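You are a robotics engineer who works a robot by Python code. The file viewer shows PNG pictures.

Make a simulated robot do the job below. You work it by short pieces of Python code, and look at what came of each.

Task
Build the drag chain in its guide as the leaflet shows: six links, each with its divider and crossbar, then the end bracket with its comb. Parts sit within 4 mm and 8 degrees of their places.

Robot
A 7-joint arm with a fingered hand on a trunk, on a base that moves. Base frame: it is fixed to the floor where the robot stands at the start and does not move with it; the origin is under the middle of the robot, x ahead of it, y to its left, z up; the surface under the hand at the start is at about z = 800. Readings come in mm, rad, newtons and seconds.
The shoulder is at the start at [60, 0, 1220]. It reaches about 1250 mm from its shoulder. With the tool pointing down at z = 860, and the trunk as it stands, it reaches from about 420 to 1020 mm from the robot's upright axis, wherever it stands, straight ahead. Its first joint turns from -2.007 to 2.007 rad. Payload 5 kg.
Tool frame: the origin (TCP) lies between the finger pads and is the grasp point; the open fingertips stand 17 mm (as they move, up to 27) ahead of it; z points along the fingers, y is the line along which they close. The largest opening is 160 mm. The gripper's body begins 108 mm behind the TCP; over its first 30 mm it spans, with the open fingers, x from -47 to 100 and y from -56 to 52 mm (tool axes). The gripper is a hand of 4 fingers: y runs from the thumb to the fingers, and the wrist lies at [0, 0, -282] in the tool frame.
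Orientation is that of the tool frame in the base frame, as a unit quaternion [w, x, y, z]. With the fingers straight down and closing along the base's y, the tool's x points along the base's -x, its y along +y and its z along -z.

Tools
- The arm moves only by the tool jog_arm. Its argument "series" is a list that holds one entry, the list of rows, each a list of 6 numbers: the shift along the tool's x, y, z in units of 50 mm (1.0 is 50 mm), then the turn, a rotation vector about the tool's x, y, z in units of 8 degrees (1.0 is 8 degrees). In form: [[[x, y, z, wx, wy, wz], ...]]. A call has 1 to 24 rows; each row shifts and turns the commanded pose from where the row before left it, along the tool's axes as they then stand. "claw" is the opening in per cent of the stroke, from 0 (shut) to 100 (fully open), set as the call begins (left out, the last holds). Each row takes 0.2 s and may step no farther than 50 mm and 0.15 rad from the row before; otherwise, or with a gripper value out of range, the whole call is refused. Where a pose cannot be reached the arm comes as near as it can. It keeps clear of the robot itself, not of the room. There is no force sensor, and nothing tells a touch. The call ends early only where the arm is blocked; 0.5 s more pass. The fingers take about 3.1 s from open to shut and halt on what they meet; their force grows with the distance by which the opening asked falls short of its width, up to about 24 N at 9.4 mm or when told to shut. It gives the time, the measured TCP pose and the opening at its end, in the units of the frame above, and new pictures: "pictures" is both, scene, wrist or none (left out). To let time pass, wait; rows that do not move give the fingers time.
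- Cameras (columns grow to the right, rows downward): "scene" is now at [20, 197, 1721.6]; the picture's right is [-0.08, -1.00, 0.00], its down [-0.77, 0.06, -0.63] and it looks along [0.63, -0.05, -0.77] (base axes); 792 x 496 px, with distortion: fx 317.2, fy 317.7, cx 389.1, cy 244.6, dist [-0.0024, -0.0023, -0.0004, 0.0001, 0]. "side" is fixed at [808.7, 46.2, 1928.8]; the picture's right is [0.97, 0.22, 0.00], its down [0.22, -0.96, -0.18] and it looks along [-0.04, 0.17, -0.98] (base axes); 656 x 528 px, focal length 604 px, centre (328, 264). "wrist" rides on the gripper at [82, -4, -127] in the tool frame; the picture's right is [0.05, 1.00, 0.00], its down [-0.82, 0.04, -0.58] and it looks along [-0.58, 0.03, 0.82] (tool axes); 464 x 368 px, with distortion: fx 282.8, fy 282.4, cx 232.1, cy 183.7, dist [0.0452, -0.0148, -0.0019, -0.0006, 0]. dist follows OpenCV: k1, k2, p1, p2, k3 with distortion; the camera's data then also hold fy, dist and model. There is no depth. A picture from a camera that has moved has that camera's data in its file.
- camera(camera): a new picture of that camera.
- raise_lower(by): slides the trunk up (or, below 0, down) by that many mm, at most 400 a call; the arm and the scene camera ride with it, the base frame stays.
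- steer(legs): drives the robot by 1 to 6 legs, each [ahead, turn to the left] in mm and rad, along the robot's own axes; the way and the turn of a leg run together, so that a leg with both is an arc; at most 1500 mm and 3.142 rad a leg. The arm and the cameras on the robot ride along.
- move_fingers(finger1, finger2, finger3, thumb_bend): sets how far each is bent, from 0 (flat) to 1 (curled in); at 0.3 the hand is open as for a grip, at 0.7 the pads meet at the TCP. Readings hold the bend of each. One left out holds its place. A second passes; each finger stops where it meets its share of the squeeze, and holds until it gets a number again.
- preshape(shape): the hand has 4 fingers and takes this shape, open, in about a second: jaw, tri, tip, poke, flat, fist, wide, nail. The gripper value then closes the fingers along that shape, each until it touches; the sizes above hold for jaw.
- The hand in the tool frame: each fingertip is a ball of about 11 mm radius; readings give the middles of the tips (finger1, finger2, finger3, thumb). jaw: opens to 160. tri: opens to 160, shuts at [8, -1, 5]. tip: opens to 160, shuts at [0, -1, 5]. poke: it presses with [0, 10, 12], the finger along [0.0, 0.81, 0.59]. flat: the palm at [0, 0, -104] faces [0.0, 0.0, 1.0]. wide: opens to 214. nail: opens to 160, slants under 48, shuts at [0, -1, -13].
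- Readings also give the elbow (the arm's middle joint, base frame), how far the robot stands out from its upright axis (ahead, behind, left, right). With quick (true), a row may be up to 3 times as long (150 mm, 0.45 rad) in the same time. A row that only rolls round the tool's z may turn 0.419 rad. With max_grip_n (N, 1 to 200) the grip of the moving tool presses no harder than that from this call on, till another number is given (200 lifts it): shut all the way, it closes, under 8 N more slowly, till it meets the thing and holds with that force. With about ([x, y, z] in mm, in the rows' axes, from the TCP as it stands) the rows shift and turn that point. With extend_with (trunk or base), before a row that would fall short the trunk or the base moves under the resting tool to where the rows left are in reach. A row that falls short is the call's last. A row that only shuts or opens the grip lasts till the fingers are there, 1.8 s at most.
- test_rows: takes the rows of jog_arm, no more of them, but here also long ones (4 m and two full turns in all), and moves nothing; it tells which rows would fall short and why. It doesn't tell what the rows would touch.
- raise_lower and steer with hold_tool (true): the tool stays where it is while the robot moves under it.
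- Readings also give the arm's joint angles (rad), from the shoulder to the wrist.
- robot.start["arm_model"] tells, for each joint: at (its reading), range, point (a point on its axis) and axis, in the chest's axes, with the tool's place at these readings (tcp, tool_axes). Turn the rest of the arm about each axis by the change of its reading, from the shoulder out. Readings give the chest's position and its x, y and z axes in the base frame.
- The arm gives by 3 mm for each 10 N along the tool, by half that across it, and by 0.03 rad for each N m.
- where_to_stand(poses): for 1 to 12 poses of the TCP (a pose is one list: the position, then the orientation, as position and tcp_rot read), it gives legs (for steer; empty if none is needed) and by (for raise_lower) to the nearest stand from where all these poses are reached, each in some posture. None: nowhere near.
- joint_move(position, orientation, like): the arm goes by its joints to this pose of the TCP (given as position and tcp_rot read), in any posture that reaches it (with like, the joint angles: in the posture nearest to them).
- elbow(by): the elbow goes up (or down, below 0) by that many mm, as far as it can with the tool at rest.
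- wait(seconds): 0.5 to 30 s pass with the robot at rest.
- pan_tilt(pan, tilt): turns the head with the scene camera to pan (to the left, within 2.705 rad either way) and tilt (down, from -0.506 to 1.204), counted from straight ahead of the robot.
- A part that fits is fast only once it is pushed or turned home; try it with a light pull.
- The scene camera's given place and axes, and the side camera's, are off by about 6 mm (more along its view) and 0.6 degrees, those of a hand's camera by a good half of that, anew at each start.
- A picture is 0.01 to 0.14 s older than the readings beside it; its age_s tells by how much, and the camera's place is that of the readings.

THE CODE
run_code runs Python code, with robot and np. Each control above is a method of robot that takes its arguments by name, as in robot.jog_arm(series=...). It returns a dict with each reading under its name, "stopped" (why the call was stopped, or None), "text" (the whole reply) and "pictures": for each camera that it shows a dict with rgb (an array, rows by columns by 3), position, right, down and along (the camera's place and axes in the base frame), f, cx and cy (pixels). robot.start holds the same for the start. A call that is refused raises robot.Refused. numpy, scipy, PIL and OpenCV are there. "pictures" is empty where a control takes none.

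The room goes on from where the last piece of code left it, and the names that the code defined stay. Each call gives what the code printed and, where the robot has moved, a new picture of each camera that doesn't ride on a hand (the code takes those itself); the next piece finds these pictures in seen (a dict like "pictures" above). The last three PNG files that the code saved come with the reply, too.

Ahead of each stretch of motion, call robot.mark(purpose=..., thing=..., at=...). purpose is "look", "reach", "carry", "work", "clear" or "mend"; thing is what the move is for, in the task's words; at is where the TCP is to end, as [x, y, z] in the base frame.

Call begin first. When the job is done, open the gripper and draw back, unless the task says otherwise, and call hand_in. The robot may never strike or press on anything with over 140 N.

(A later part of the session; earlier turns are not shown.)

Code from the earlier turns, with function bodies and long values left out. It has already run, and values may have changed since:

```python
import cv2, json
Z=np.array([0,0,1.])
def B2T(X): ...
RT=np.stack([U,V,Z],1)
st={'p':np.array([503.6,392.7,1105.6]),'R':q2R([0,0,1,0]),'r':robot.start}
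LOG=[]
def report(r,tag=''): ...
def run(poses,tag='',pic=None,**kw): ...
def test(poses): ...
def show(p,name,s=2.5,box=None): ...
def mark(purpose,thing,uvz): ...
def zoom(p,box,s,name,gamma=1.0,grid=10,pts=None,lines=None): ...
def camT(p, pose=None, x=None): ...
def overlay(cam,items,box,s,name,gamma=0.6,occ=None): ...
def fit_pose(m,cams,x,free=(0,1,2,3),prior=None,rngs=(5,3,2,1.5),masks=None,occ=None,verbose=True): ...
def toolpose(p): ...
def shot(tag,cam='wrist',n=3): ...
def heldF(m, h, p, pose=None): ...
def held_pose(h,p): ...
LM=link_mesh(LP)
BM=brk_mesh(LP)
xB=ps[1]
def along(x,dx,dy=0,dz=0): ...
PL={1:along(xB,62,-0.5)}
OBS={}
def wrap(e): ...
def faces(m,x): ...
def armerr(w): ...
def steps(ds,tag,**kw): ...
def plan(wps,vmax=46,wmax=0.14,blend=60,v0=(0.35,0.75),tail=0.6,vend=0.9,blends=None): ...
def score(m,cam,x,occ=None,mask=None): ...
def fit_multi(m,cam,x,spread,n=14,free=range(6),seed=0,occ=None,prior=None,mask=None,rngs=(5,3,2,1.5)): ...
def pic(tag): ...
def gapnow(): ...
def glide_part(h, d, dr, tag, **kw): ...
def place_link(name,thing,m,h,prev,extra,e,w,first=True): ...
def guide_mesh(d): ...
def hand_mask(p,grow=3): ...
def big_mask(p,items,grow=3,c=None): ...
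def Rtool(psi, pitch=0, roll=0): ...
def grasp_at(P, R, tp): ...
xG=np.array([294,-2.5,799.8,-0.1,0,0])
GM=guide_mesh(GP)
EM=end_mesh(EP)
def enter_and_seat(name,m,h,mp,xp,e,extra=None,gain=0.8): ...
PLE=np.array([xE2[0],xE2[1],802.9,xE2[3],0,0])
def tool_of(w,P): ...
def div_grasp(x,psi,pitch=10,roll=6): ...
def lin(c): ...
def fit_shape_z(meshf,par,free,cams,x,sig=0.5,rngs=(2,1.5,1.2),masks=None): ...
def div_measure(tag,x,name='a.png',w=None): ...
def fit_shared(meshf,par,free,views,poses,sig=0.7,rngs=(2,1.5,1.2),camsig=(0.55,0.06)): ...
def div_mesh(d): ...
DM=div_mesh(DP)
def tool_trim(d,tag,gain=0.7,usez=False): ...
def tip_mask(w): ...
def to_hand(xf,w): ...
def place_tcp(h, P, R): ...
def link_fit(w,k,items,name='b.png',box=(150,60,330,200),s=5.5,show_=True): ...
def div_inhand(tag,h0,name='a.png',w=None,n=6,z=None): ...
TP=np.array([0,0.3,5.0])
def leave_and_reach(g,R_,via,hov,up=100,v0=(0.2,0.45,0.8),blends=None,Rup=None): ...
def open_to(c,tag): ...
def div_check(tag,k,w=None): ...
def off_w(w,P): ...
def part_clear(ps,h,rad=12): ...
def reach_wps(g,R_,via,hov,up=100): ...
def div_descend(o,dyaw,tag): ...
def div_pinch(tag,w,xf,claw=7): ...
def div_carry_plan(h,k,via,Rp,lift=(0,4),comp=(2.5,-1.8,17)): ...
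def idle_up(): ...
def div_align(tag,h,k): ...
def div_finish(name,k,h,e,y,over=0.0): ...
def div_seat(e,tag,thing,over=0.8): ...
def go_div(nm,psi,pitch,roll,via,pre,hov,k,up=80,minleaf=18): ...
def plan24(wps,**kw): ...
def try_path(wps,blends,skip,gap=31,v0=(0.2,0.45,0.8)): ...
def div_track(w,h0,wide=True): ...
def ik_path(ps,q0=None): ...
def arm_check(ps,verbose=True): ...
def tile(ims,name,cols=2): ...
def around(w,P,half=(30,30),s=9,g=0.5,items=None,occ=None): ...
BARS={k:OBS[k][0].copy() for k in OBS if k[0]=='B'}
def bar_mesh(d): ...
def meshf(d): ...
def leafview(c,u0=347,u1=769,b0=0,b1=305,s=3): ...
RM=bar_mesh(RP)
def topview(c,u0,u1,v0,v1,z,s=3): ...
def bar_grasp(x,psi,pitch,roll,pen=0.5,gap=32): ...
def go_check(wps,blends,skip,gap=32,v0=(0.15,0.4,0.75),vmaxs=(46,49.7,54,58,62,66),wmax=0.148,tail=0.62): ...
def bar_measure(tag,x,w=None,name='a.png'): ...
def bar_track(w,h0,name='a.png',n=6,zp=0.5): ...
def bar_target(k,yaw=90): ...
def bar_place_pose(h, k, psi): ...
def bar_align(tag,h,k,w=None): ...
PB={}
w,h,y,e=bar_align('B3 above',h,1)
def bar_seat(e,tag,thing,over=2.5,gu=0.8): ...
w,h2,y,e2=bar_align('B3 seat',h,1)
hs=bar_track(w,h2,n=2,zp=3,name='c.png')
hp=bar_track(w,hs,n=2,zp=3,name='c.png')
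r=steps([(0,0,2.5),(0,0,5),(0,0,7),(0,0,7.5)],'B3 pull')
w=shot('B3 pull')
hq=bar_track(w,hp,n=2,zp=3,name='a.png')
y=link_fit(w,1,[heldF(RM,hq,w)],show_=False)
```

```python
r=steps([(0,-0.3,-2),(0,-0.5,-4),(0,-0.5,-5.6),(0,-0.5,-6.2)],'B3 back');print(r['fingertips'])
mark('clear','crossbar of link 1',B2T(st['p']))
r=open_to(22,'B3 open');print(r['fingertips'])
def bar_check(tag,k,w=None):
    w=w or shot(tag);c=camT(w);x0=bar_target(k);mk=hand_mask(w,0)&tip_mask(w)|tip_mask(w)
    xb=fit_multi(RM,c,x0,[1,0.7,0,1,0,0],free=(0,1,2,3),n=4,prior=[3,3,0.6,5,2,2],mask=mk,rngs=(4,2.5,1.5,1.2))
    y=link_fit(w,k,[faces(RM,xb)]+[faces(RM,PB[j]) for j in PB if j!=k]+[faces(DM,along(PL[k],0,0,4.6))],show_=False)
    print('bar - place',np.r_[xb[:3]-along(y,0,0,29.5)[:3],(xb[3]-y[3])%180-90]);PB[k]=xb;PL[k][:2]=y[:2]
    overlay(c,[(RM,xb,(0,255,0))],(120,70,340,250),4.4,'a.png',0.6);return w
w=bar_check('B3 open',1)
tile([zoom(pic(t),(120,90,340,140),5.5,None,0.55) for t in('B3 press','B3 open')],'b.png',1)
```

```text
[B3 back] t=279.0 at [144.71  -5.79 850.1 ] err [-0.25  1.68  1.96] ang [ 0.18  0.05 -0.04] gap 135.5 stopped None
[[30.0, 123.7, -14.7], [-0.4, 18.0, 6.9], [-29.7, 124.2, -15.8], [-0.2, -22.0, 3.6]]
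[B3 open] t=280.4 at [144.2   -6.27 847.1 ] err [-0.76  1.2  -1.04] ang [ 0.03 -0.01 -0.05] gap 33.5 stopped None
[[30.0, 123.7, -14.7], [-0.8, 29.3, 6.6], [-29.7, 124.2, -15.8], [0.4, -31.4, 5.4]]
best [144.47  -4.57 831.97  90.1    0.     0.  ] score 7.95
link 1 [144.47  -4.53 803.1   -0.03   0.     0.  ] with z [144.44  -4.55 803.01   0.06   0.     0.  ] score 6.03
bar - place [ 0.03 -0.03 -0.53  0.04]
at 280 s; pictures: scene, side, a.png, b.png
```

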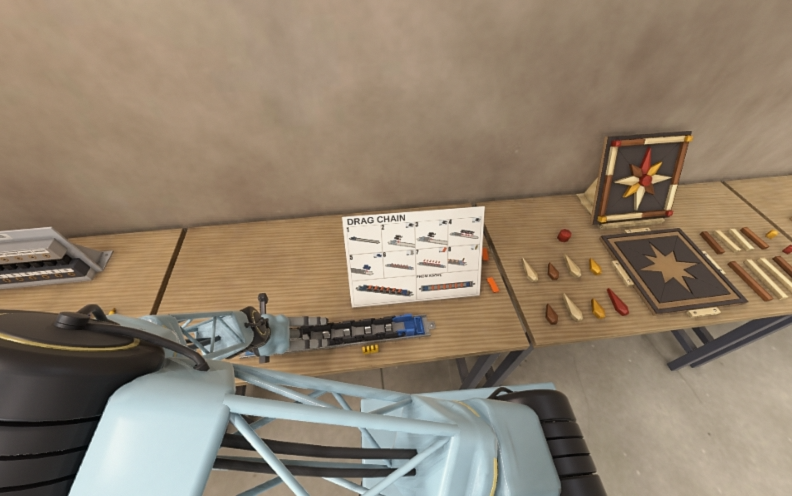

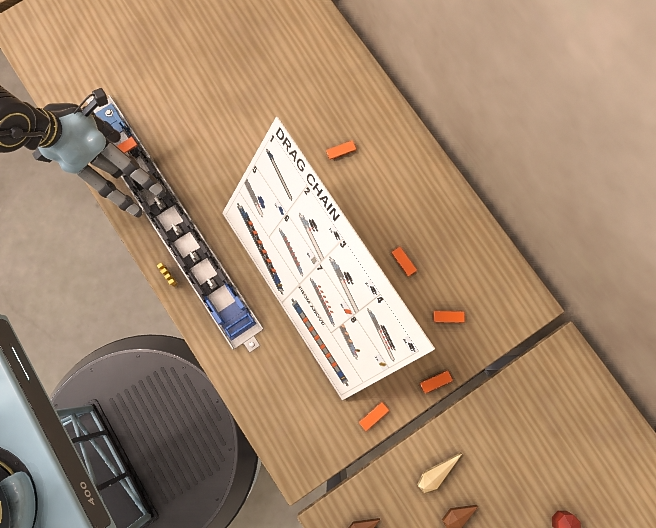

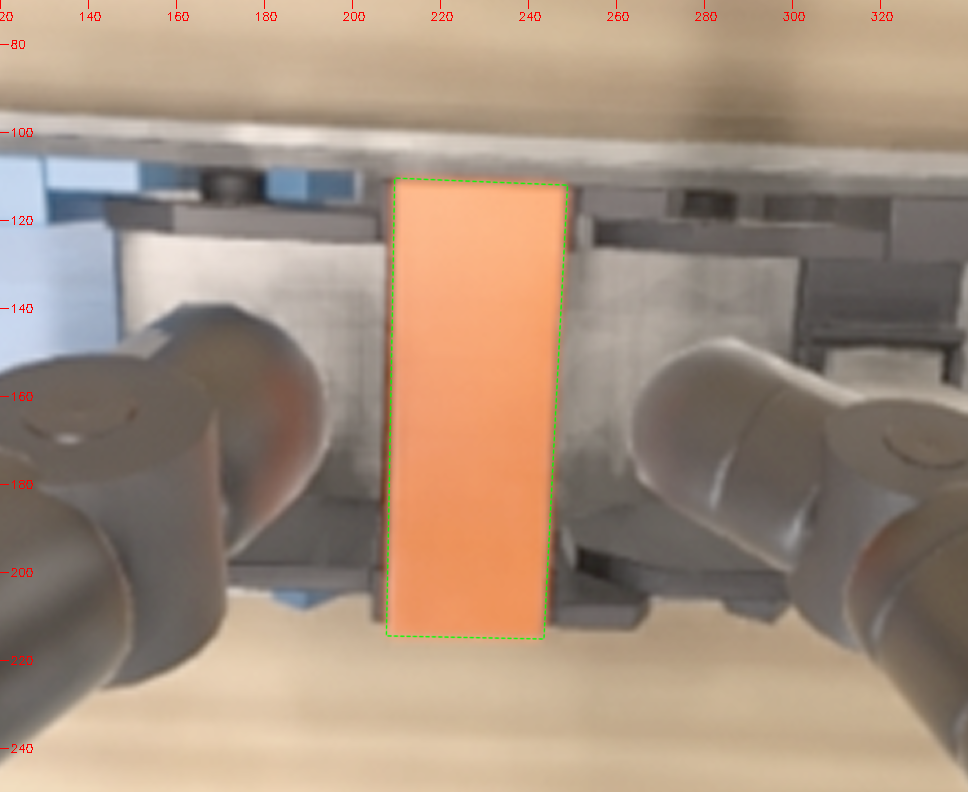

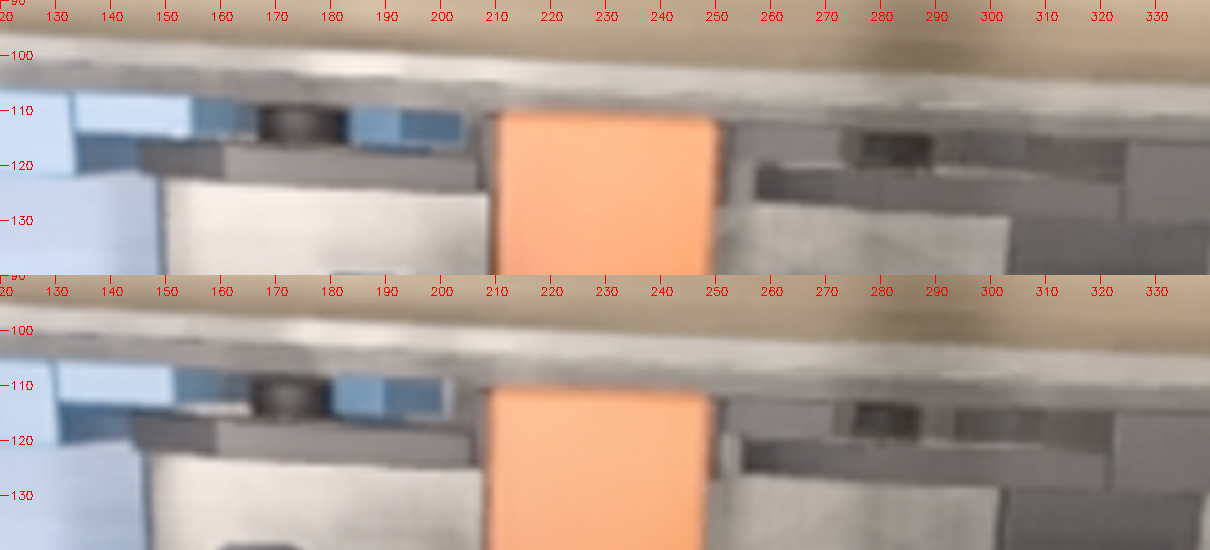

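```python
def pair(tag,ks,held=None):
    w=pic(tag);c=camT(w);items=[] if held is None else [held(w)];mk=big_mask(w,items,2,c);out={}
    for k in ks:
        m={0:BM,7:EM}.get(k,LM);x0=np.array({0:xB,7:PLE}.get(k,PL.get(k)),float)
        nb=[faces({0:BM,7:EM}.get(j,LM),{0:xB,7:PLE}.get(j,PL.get(j))) for j in(k-1,k+1) if 0<=j<=7 and (j<=mx.get(tag,7))]
        occ=np.vstack(nb+[faces(GM,xG)]) if nb else None
        best=None
        for du,dv in((0,0),(0,1),(0,-1),(1,0),(-1,0)):
            y=fit_pose(m,[c],x0+[du,dv,0,0,0,0],occ=occ,free=(0,1,3),prior=[3,3,1,1,1,1],rngs=(2.5,1.5,1.2),masks=[mk],verbose=False);s=score(m,c,y,occ,mk)
            if best is None or s>best[0]: best=(s,y)
        out[k]=best[1]
    print(tag,[(f'{a}-{b}',(out[b]-out[a])[[0,1,3]].round(2).tolist()) for a,b in zip(ks[:-1],ks[1:])])
mx={'L1 open':1,'L5 open':2,'L4 open':3,'L2 open':4,'L3 open':5,'L6 open':6}
for tg,ks in(('L1 open',[0,1]),('L5 open',[0,1,2]),('L4 open',[1,2,3]),('L2 open',[2,3,4]),('L3 open',[3,4,5]),('L6 open',[4,5,6]),('E open',[5,6,7]),('D3 above',[4,5,6,7]),('D2 above',[4,5,6]),('D6 above',[3,4,5]),('D5 above',[2,3,4]),('D1 above',[1,2,3]),('B3 above',[0,1,2]),('B3 open',[0,1,2])):
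    pair(tg,ks)
for L in LOG[5:17]: print(L['tag'],B2T(L['cp']).round(1),B2T(np.array(L['r']['position'])).round(1))
```

```text
L1 open [('0-1', [62.09, -0.36, -0.15])]
L5 open [('0-1', [62.87, -0.29, -0.13]), ('1-2', [60.63, 0.63, 0.04])]
L4 open [('1-2', [59.54, 2.72, 0.2]), ('2-3', [61.92, 0.33, 0.23])]
L2 open [('2-3', [62.06, 0.89, -0.03]), ('3-4', [61.98, -0.05, -0.18])]
L3 open [('3-4', [60.92, 0.89, -0.34]), ('4-5', [61.89, 0.53, -0.06])]
L6 open [('4-5', [63.77, -0.04, 0.02]), ('5-6', [62.62, -0.52, -0.18])]
E open [('5-6', [63.45, 0.28, -0.34]), ('6-7', [62.44, 0.43, 0.24])]
D3 above [('4-5', [63.01, -0.54, -0.09]), ('5-6', [61.87, -0.52, 0.11]), ('6-7', [62.05, 0.15, 0.0])]
D2 above [('4-5', [62.7, -0.57, -0.2]), ('5-6', [62.39, -0.57, 0.1])]
D6 above [('3-4', [62.54, 0.45, -0.5]), ('4-5', [62.31, -0.78, -0.03])]
D5 above [('2-3', [62.01, 0.46, -0.18]), ('3-4', [62.41, 0.37, -0.25])]
D1 above [('1-2', [61.25, 0.72, -0.34]), ('2-3', [61.93, 0.59, -0.11])]
B3 above [('0-1', [61.76, 0.1, 0.21]), ('1-2', [60.65, 0.02, 0.15])]
B3 open [('0-1', [63.82, -0.58, 0.19]), ('1-2', [58.26, 0.46, 0.23])]
L1 to guide [128.  22. 885.] [125.4  22.4 884.9]
L1 over seats [143.4  -3.8 871.2] [144.5  -4.7 871.2]
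L1 trim [143.4  -1.9 868.7] [142.8  -3.5 866.2]
L1 enter [143.4  -2.4 855.7] [144.6  -3.5 853.6]
L1 press [143.2  -2.4 828.7] [144.9  -3.1 829.6]
L1 pull [142.9  -2.4 833.2] [142.3  -2.8 832.5]
L1 press2 [142.9  -2.7 821.2] [142.7  -2.8 829.5]
L1 unload [142.9  -2.7 829.4] [143.   -5.1 829.1]
L1 pull2 [142.9  -2.7 833.4] [143.6  -4.1 832.2]
L1 seat [142.9  -2.3 828.9] [142.3  -3.  828.9]
L1 open [142.9  -2.3 828.9] [143.6  -3.6 828.1]
up [ 385.   10. 1125.] [ 386.7    7.4 1126.7]
at 280 s; pictures: none, as the robot has not moved
```

```python
Rq=Rtool(90,5,0);top=np.array([PL[2][0]+0.4,PL[2][1]-0.4,837.8])
tq=np.array(grasp_at(top,Rq,[0,-0.3,15.5]));c0=B2T(st['p']);print(tq)
wps=[((c0[0],c0[1],876),st['R']),((tq[0]-3,tq[1]-1,884),Rq),(tuple(tq+[0.8,-1.2,7]),Rq)]
ps=plan(wps,vmax=30,wmax=0.1,blends=[10,14],v0=(0.3,0.6));print(len(ps),[B2T(p).round(0).tolist() for p,R in ps]);arm_check(ps);print(test(ps).split('\n')[0])
mark('reach','divider of link 2',tq)
r=run(ps[:2],'leave B3')  if False else None
# the fingers may only close once they are above the crossbar
t_close=np.argmax([B2T(p)[2]>866 for p,R in ps]);print(t_close)
```

```text
[204.61  -4.28 853.24]
9 [[145.0, -7.0, 856.0], [147.0, -7.0, 873.0], [164.0, -7.0, 879.0], [182.0, -6.0, 881.0], [200.0, -5.0, 879.0], [204.0, -5.0, 868.0], [205.0, -5.0, 863.0], [205.0, -5.0, 861.0], [205.0, -5.0, 860.0]]
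forearm (248.2, 8) end q [-1.24  0.76 -0.43  2.14  0.8   0.32  1.69] margin [0.34 1.05 1.91 0.42 2.05 1.65 1.06] min|j6| 0.17 max step [0.11 0.06 0.06 0.01 0.02 0.06 0.07] elbow [ 257. -234. 1553.]
every row is in reach
1
at 280 s; pictures: scene, side
```

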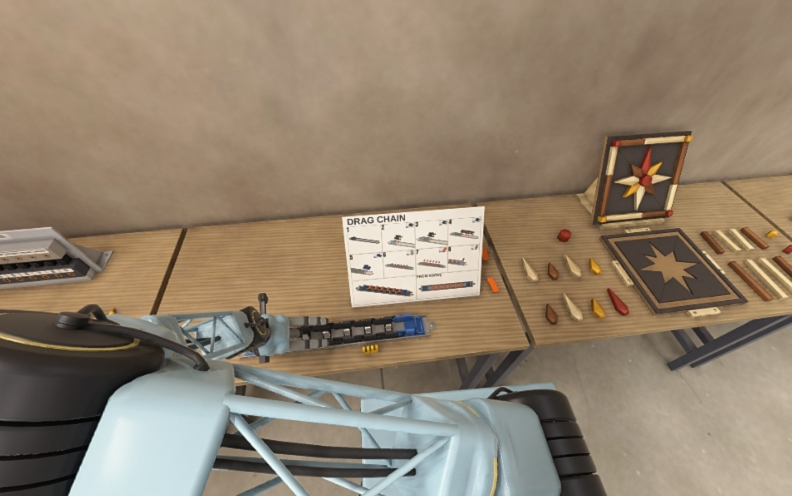

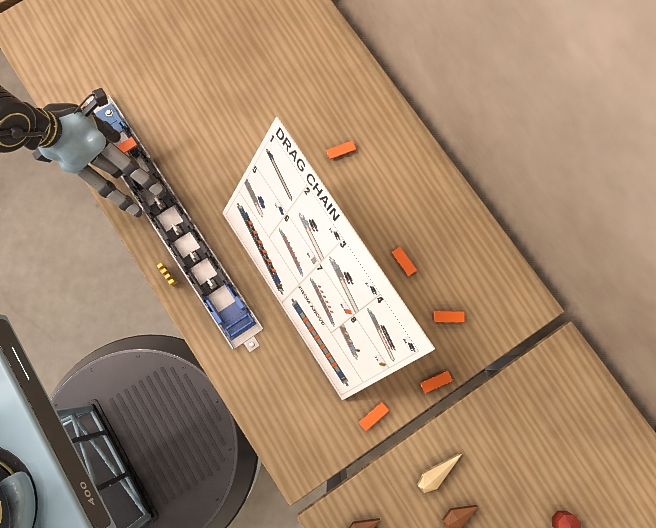

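```python
wps=[((c0[0],c0[1],874),st['R']),((tq[0]-8,tq[1]-1,880),Rq),(tuple(tq+[0.8,-1.2,13]),Rq)]
ps=plan(wps,vmax=30,wmax=0.1,blends=[8,12],v0=(0.3,0.6))
r=run(ps,'to D2 top');print(r['joint angles'])
def div_top(tag,k,name='a.png',w=None):
    w=w or shot(tag);y=link_fit(w,k,[faces(DM,along(PL[k],0,0,4.6))]+[faces(RM,PB[j]) for j in PB],show_=False);c=lin(camT(w));x0=along(y,0,0,4.6)
    xf=fit_multi(DM,c,x0,[0.5,0.5,0,1,0,0],free=(0,1,3),n=5,mask=tip_mask(w),occ=faces(LM,y),prior=[2,2,1,5,5,5],rngs=(2.5,1.5,1.2))
    print('divider - place',wrap(xf-x0),'top in tool',tool_of(w,xf[:3]+Z*30.5));overlay(c,[(DM,xf,(0,255,0))],(170,90,290,210),7,name,0.6,occ=faces(LM,y));return w,xf,y
w,xd,y=div_top('D top',2);PL[2][:2]=y[:2]
```

```text
[to D2 top] t=282.7 at [205.01  -4.7  868.3 ] err [-0.4   0.79  2.06] ang [ 0.03  0.08 -0.07] gap 33.6 stopped None
[-1.26, 0.754, -0.452, 2.143, 0.801, 0.333, 1.695]
link 2 [204.33  -4.88 803.     0.05   0.     0.  ] with z [204.32  -5.1  802.47   0.28   0.     0.  ] score 3.96
best [206.19  -5.71 807.07   0.02   0.     0.  ] score 9.57
divider - place [ 1.87 -0.61  0.   -0.26  0.    0.  ] top in tool [-3.35  1.71 30.4 ]
at 283 s; pictures: scene, side, a.png
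```

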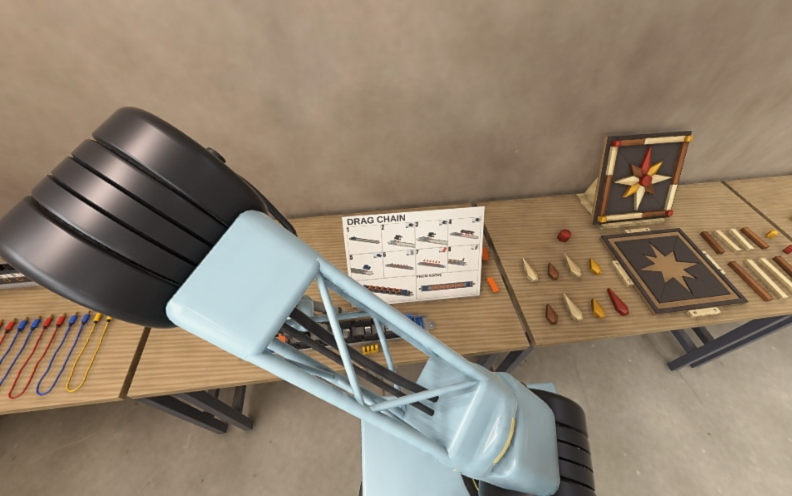

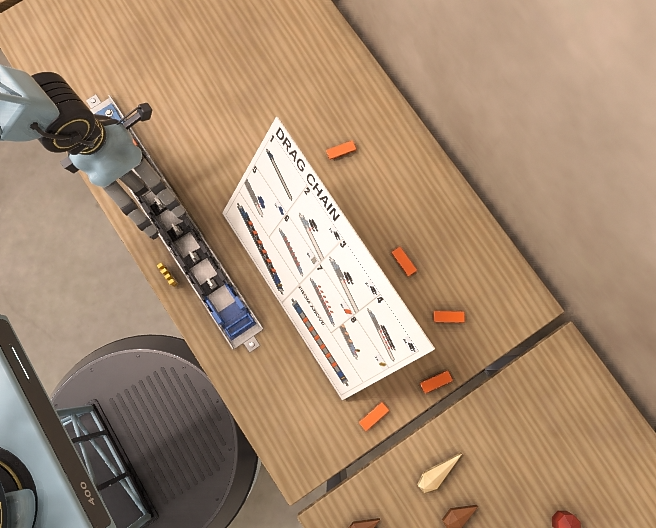

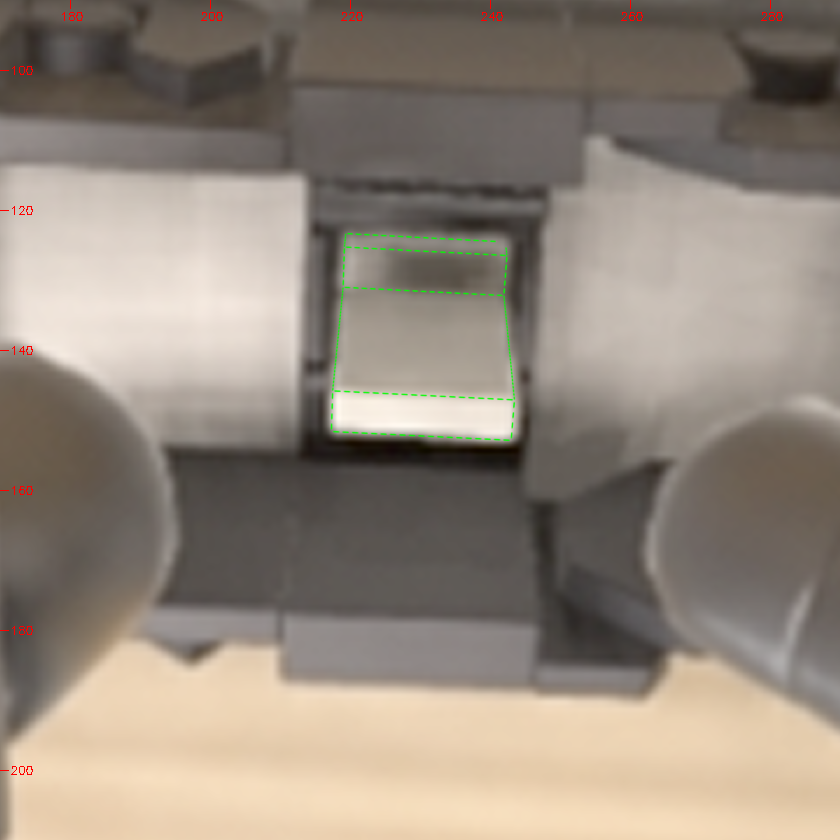

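```python
PL[2][:2]=[206.0,-4.9]
t,R=toolpose(w);o=xd[:3]+Z*30.5-B2T(t+R@[0,-0.3,15.5]);print(o);H=-o[2]-1.0
mark('work','divider of link 2',B2T(st['p'])+o)
r=steps([(o[0]*f,o[1]*f,-dz) for dz,f in((2,0.5),(5,0.9),(8,1),(11,1),(H-1,1),(H+1.5,1),(H+4.5,1),(H+7.5,1),(H+10,1),(H+10,1))],'D press',claw=2);print(r['fingertips'])
w=shot('D press');zoom(w,(150,80,310,220),6,'a.png',0.6);print(armerr(w))
```

```text
[  1.96  -2.04 -15.14]
[D press] t=285.2 at [207.57  -6.69 851.6 ] err [0.19 0.84 9.5 ] ang [ 0.07  0.18 -0.06] gap 7.1 stopped None
[[30.4, 120.4, -9.9], [-0.4, 8.9, 3.3], [-30.0, 119.3, -10.5], [-0.2, -13.2, 2.1]]
[-0.7   0.57  9.25]
at 285 s; pictures: scene, side, a.png
```

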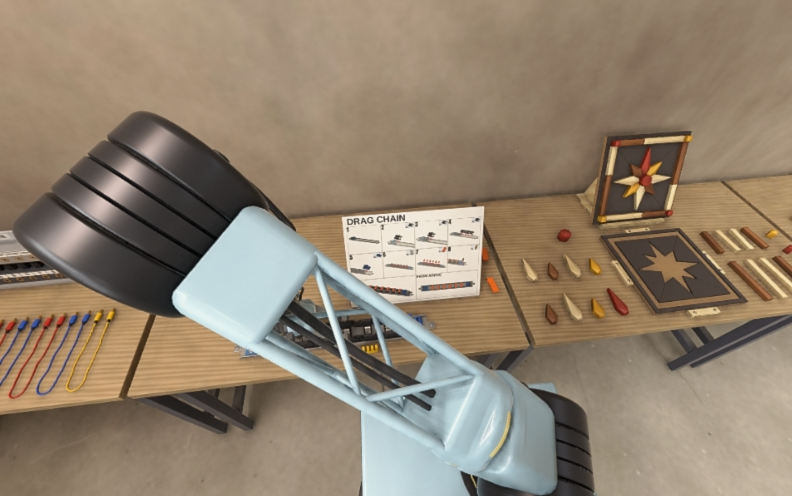

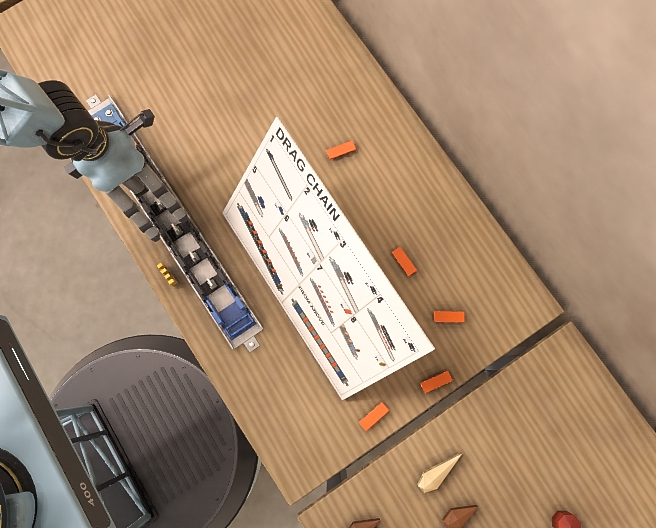

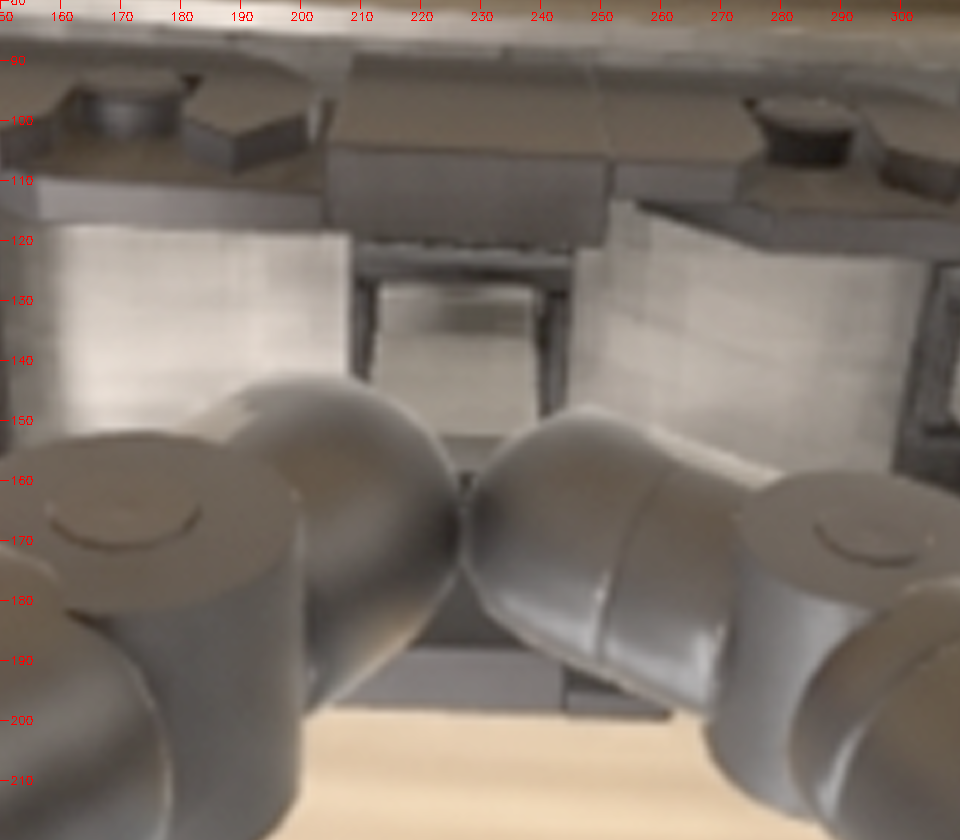

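```python
r=steps([(0,0,dz) for dz in(8,13,15,14,9,2,-3,-4.6,-5)],'D around',claw=18);print(r['fingertips'])
w,xd,y=div_top('D around',2);d=tool_of(w,xd[:3]+Z*25.5)-TP;print(d)
if abs(d[0])<1.6 and abs(d[1])<2.5:
    r=robot.move_fingers(finger2=0.73,thumb_bend=0.675);report(r,'D pinch');print(r['fingertips'])
    wa=shot('D pinch')
    r=steps([(0,0,1.5),(0,0,2.8),(0,0,3.2)],'D pull');wb=shot('D pull')
    tile([zoom(a,(180,95,280,205),5.5,None,0.6) for a in(wa,wb)],'b.png')
```

```text
[D around] t=287.3 at [206.28  -7.07 838.5 ] err [-1.09  0.46  1.4 ] ang [0.03 0.07 0.04] gap 29.5 stopped None
[[29.8, 125.2, -14.5], [0.4, 25.0, 6.7], [-30.3, 122.6, -13.0], [0.5, -27.8, 4.5]]
link 2 [205.87  -3.79 803.     0.05   0.     0.  ] with z [205.89  -4.08 802.12   0.19   0.     0.  ] score 4.79
best [205.74  -3.98 806.72   0.98   0.     0.  ] score 8.54
divider - place [-0.15  0.1   0.    0.79  0.    0.  ] top in tool [ 2.97 -0.07  1.39]
[ 2.54 -0.36  1.37]
at 287 s; pictures: scene, side, a.png
```

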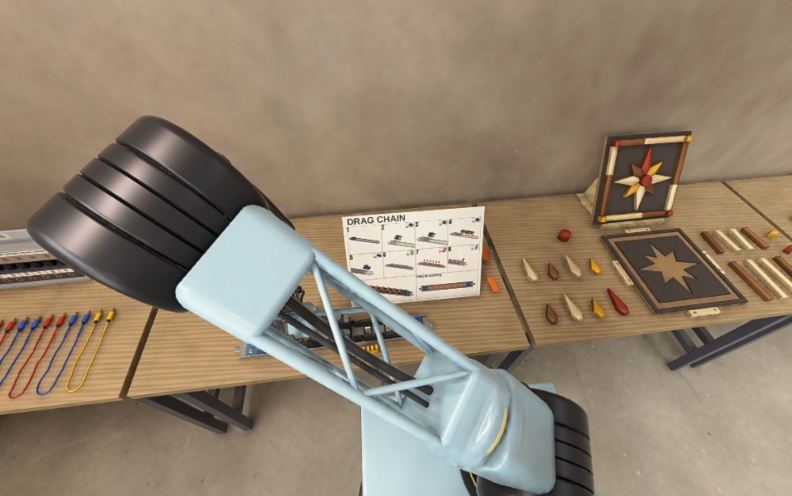

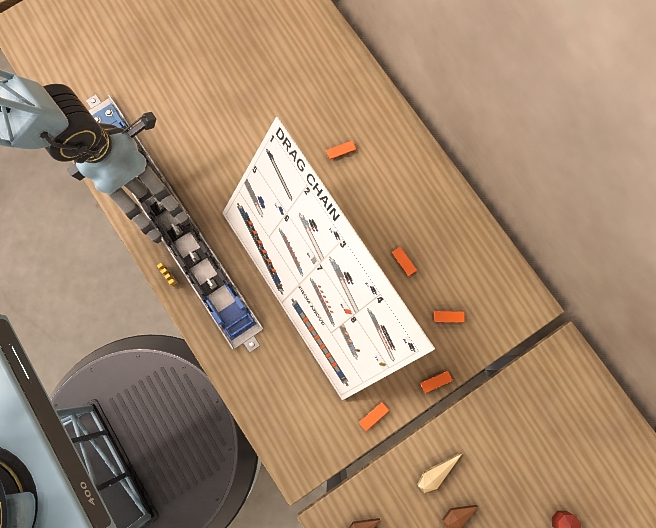

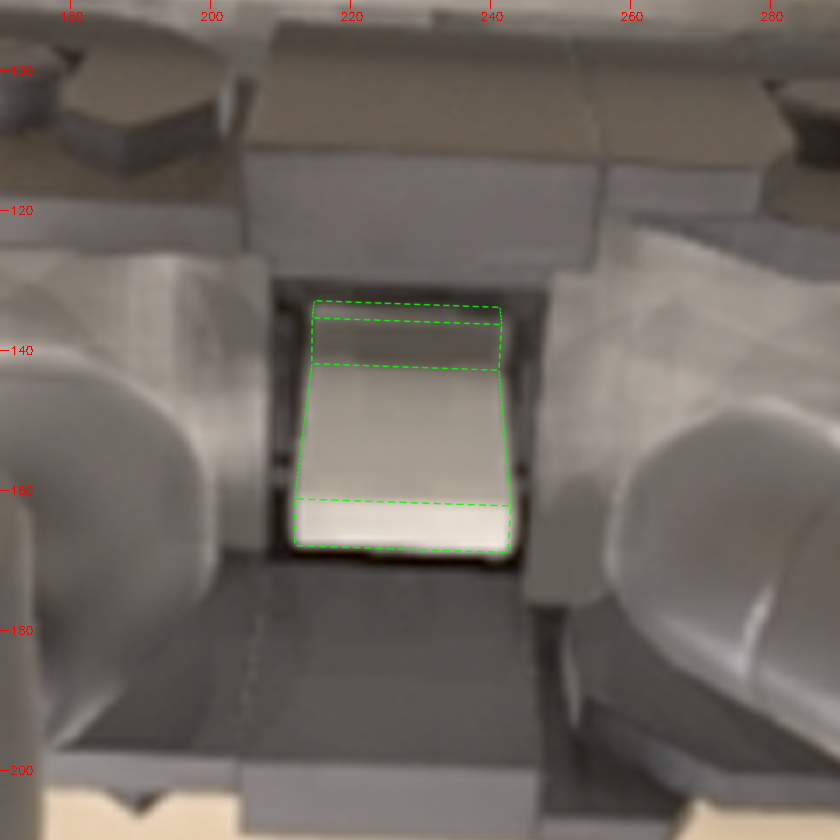

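```python
r=steps([(0,1.3,-0.6),(0,2.0,-0.9),(0,2.1,-1)],'D trim')
w,xd,y=div_top('D trim',2);d=tool_of(w,xd[:3]+Z*25.5)-TP;print(d)
if abs(d[0])<1.7 and abs(d[1])<2.5:
    r=robot.move_fingers(finger2=0.73,thumb_bend=0.675);report(r,'D pinch');print(r['fingertips'])
    wa=shot('D pinch')
    r=steps([(0,0,1.5),(0,0,2.8),(0,0,3.2)],'D pull');wb=shot('D pull')
    tile([zoom(a,(180,95,280,215),5.5,None,0.6) for a in(wa,wb)],'b.png')
```

```text
[D trim] t=288.3 at [205.82  -3.66 836.2 ] err [-1.55  1.77  0.1 ] ang [-0.02 -0.03 -0.07] gap 29.5 stopped None
link 2 [205.8   -4.05 803.     0.05   0.     0.  ] with z [205.78  -4.29 802.27   0.18   0.     0.  ] score 4.93
best [205.7   -4.12 806.87   0.16   0.     0.  ] score 8.55
divider - place [-0.08  0.18  0.   -0.02  0.    0.  ] top in tool [ 1.05  0.06 -1.11]
[ 0.61 -0.24 -1.13]
[D pinch] t=289.8 at [205.83  -5.85 835.9 ] err [-1.55 -0.43 -0.2 ] ang [0.03 0.07 0.04] gap 132.5 stopped None
[[29.8, 125.2, -14.5], [-0.6, 17.9, 6.0], [-29.7, 125.0, -14.6], [0.0, -17.7, 4.2]]
[D pull] t=290.7 at [205.91  -5.36 841.6 ] err [-1.46  0.06  2.3 ] ang [ 0.03  0.08 -0.07] gap 131.9 stopped None
at 291 s; pictures: scene, side, a.png, b.png
```

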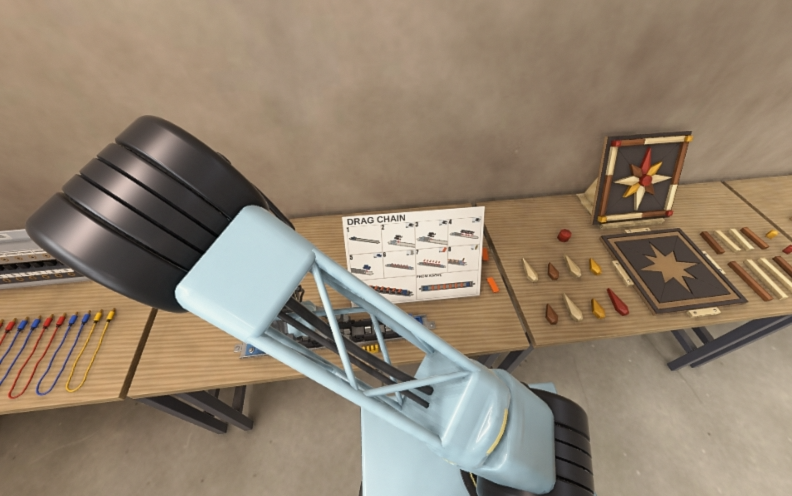

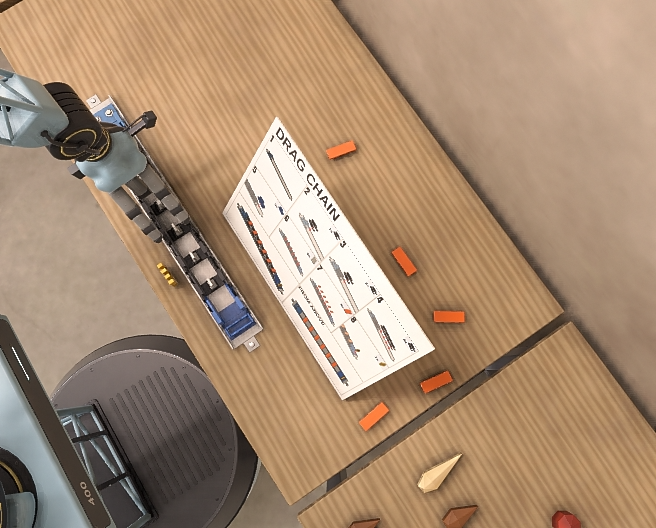

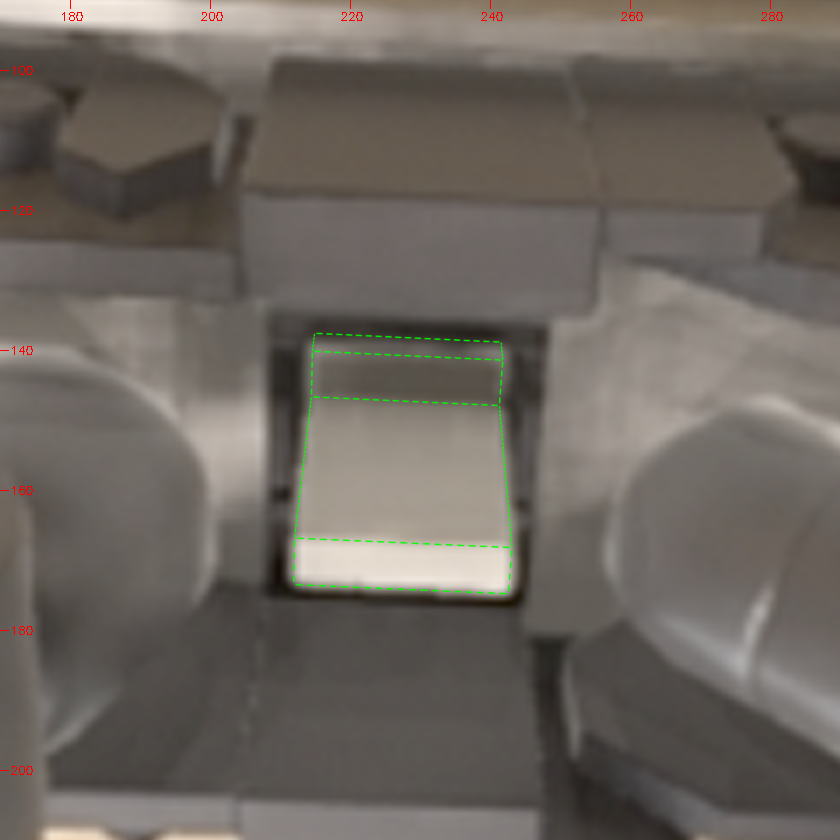

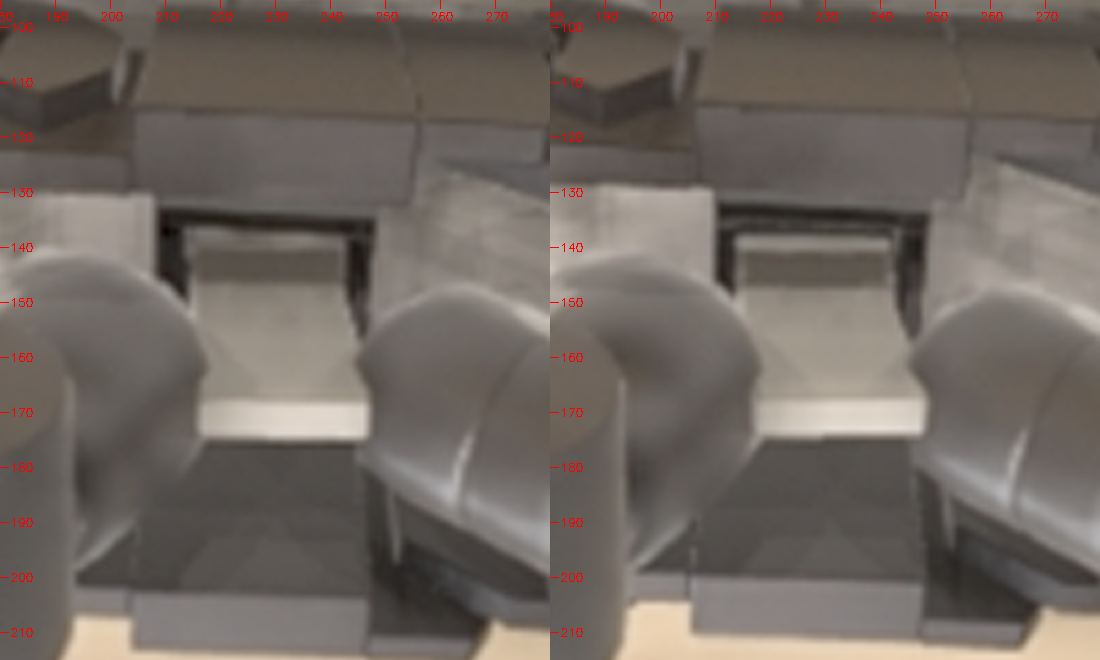

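```python
r=steps([(-0.4,0.3,-1.6),(-0.7,0.5,-3.0),(-0.8,0.6,-3.6)],'D back')
mark('clear','divider of link 2',B2T(st['p']))
r=open_to(21.5,'D back open')
w,xd,y=div_top('D back',2);PL[2][:2]=y[:2]
c=lin(camT(w));print(wrap(fit_pose(DM,[c],xd,free=(0,1,3,4,5),masks=[tip_mask(w)],occ=faces(LM,y),rngs=(2,1.5,1.2),verbose=False)-along(y,0,0,4.6)))
```

```text
[D back] t=291.6 at [204.75  -4.12 838.5 ] err [-1.83  0.7   2.8 ] ang [0.03 0.07 0.04] gap 131.4 stopped None
[D back open] t=293.2 at [204.81  -4.34 838.8 ] err [-1.76  0.49  3.1 ] ang [0.03 0.07 0.04] gap 33.4 stopped None
link 2 [204.73  -4.19 803.     0.05   0.     0.  ] with z [204.74  -4.27 802.73   0.12   0.     0.  ] score 4.87
best [204.85  -4.15 807.33   0.26   0.     0.  ] score 8.46
divider - place [0.12 0.13 0.   0.14 0.   0.  ] top in tool [ 0.89 -0.07 -0.09]
[ 0.16 -0.06  0.    0.78 -0.07 -0.52]
at 293 s; pictures: scene, side, a.png
```

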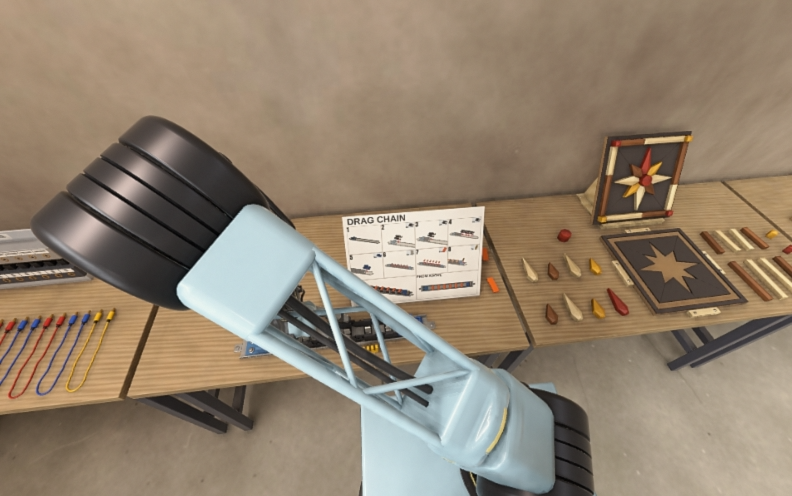

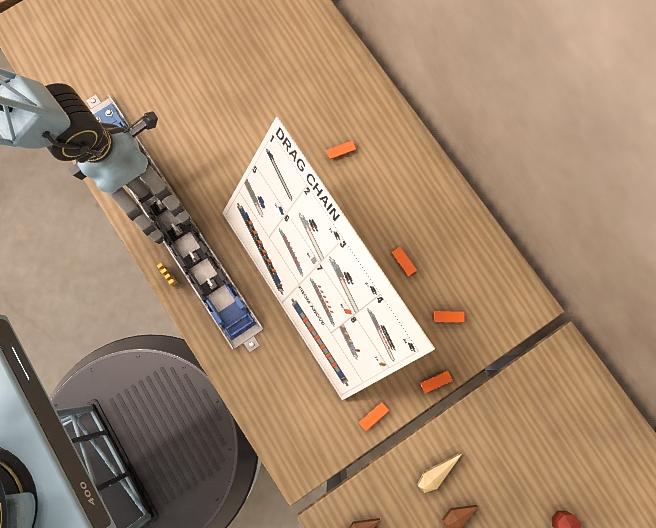

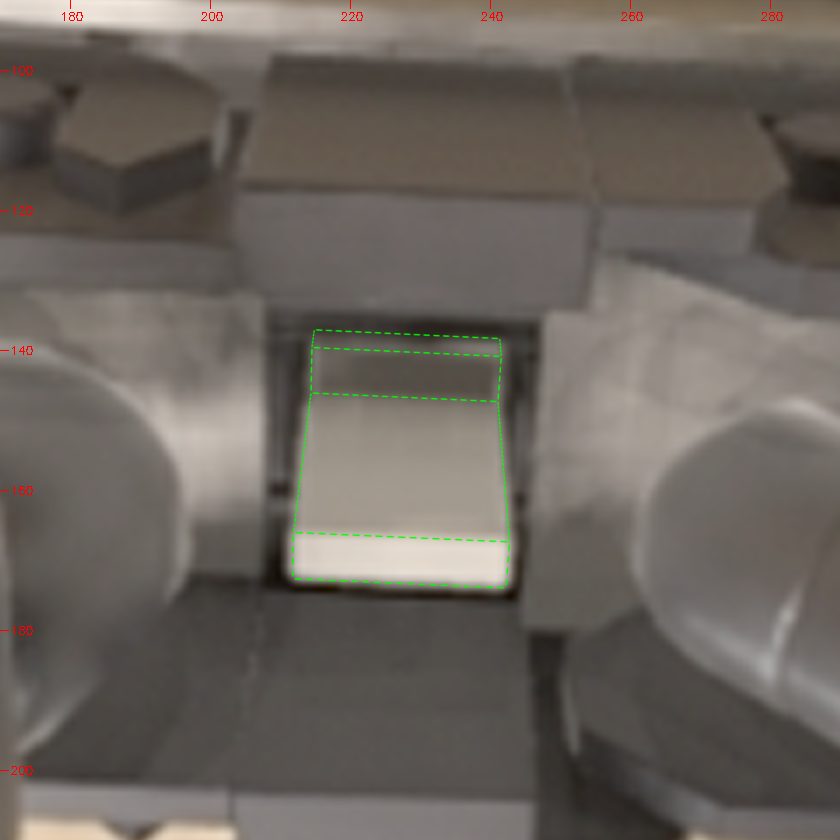

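```python
wa,wb=pic('D pinch'),pic('D pull')
def shift_of(a,b,box):
    x0,y0,x1,y1=box;A=cv2.cvtColor(a['rgb'],cv2.COLOR_RGB2GRAY).astype(np.float32)**0.6;B=cv2.cvtColor(b['rgb'],cv2.COLOR_RGB2GRAY).astype(np.float32)**0.6
    T=A[y0:y1,x0:x1];best=None;yy,xx=np.mgrid[y0:y1,x0:x1].astype(np.float32)
    for dx in np.arange(-6,6.01,0.2):
        for dy in np.arange(-7,7.01,0.2):
            S=cv2.remap(B,xx+np.float32(dx),yy+np.float32(dy),cv2.INTER_LINEAR);s=np.corrcoef(S.ravel(),T.ravel())[0,1]
            if best is None or s>best[0]: best=(s,dx,dy)
    return np.round(best,2)
for n_,bx in dict(guide=(200,82,270,97),link2near=(200,108,262,122),link2far=(198,198,272,218),hook1=(176,100,203,121),pin3=(276,100,310,125),divtop=(219,163,243,179),bar1=(85,105,135,135)).items(): print(n_,shift_of(wa,wb,bx))
for q in(wa,wb): t,R=toolpose(q);print(B2T(t),B2T(np.array(q['r']['position'])),B2T(q['position']))
tile([zoom(a,(60,60,400,240),3.5,None,0.6,20) for a in(wa,wb)],'a.png',1)
```

```text
guide [0.99 2.6  0.  ]
link2near [ 0.92  2.   -0.8 ]
link2far [ 0.99  0.6  -2.8 ]
hook1 [ 0.97  2.2  -0.6 ]
pin3 [ 0.98 -0.4  -0.6 ]
divtop [ 0.99  0.4  -0.6 ]
bar1 [ 1.   4.8 -0.6]
[205.49  -5.8  835.92] [205.83  -5.85 835.9 ] [202.52  65.14 970.1 ]
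[205.21  -5.74 840.54] [205.91  -5.36 841.6 ] [202.53  65.28 974.5 ]
at 293 s; pictures: a.png
```

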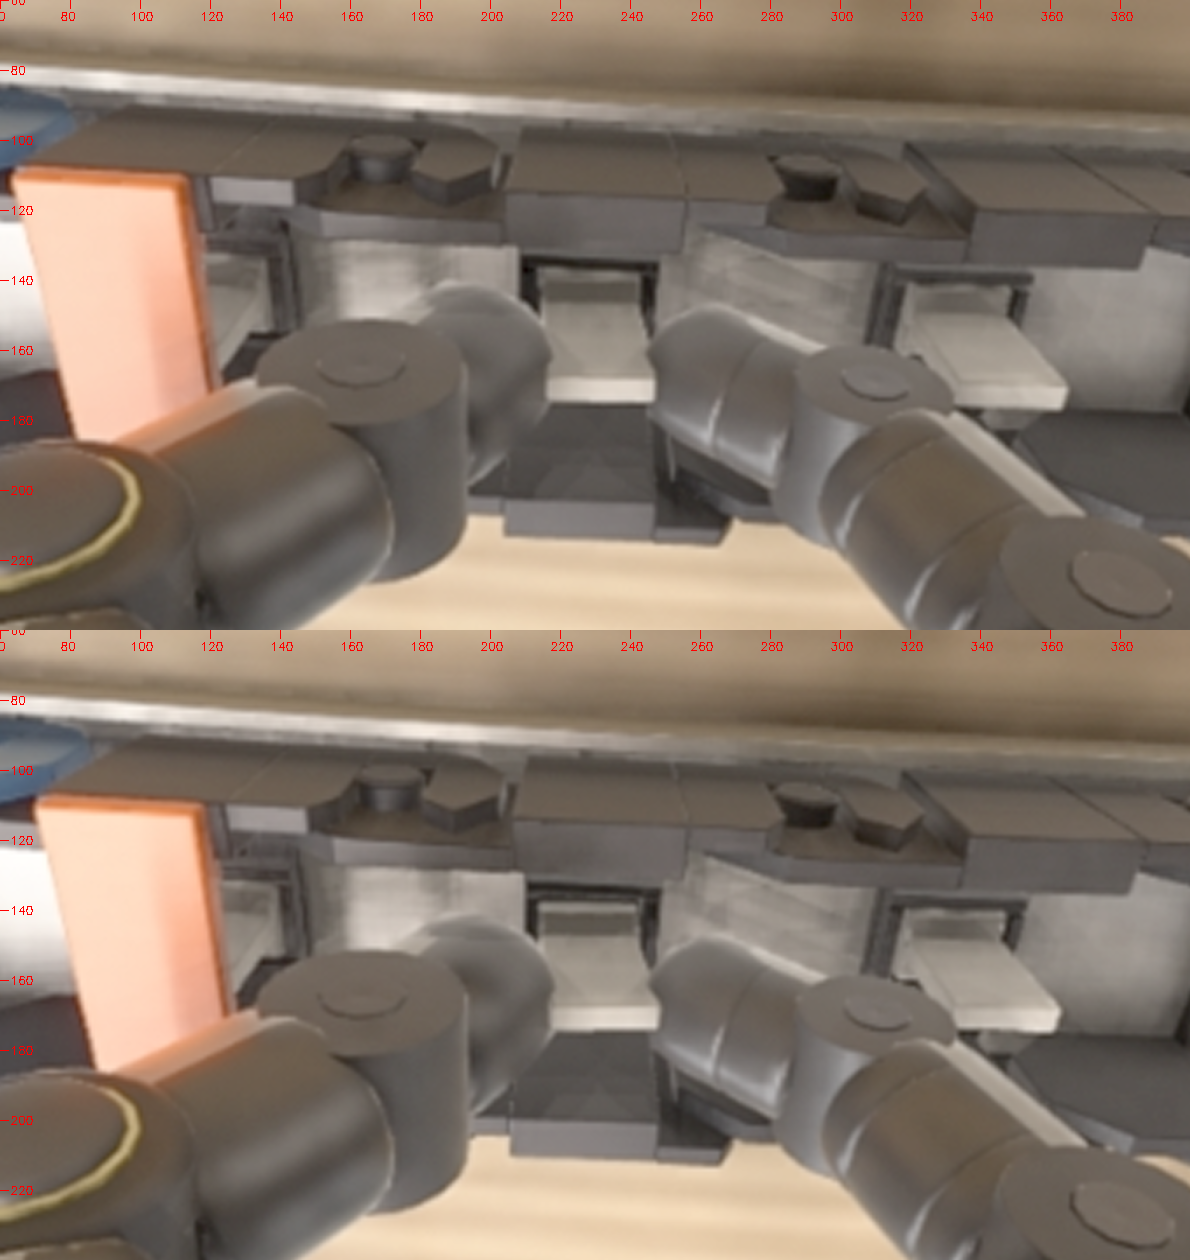

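```python
OBS['rib1']=(np.array([420,200,799.8,0,0,0]),(5,66),230);OBS['rib2']=(np.array([682,200,799.8,0,0,0]),(5,66),230)
def bar_grasp(x,psi,pitch,roll,z=819.5):
    R=Rtool(psi,pitch,roll);c=RT.T@R@[0,0.4,5];return np.array([x[0]-c[0],x[1]-c[1],z]),R
g,R_=bar_grasp(BARS['B1'],75.5,-4,0);c0=B2T(st['p'])
wps=[((c0[0],c0[1],885),st['R']),((175,130,900),Rtool(88,0,0)),((200,372,900),Rtool(82,-4,0)),(tuple(g+[-14,4,65]),R_),(tuple(g+[-1,-1,16]),R_)]
ps,kw,cl,fa,ok=go_check(wps,[20,70,110,35],('chain','B1'),gap=34)
assert ok and min(v[0] for k,v in cl.items() if k!='table')>12 and fa>20
mark('reach','crossbar of link 2',g);r=run(ps,'B1 hover',**kw);print(r['joint angles'])
w,xf,o,dy,d=bar_measure('B1 hover',BARS['B1']);show(w,'b.png',2)
```

```text
18 vmax 46 {'leaflet': (29.0, 6, [30.0, 124.0, -14.0]), 'table': (18.5, 18, [0.0, -30.0, 4.0]), 'rib1': (23.3, 13, [-30.0, 124.0, -14.0])}
forearm (61.3, 17) end q [-0.68  1.13 -0.57  1.4   0.73  0.9   1.65] margin [0.68 1.05 1.96 0.42 2.03 0.94 1.2 ] min|j6| 0.28 max step [0.07 0.06 0.07 0.13 0.04 0.11 0.05] elbow [ 340.    3. 1402.]
every row is in reach
[B1 hover] t=297.3 at [367.05 348.01 835.3 ] err [ 0.    1.07 -0.2 ] ang [-0.24 -0.3  -0.08] gap 33.5 stopped None
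[-0.681, 1.129, -0.574, 1.389, 0.724, 0.908, 1.66]
best [369.53 345.1  799.8   77.2    0.     0.  ] score 7.19
with z [369.36 344.27 797.82] offset [  2.36  -2.39 -17.4 ] tool [-1.71  2.89  0.14] dyaw 1.8 arm [-0.2   1.   -0.59]
at 297 s; pictures: scene, side, a.png, b.png
```

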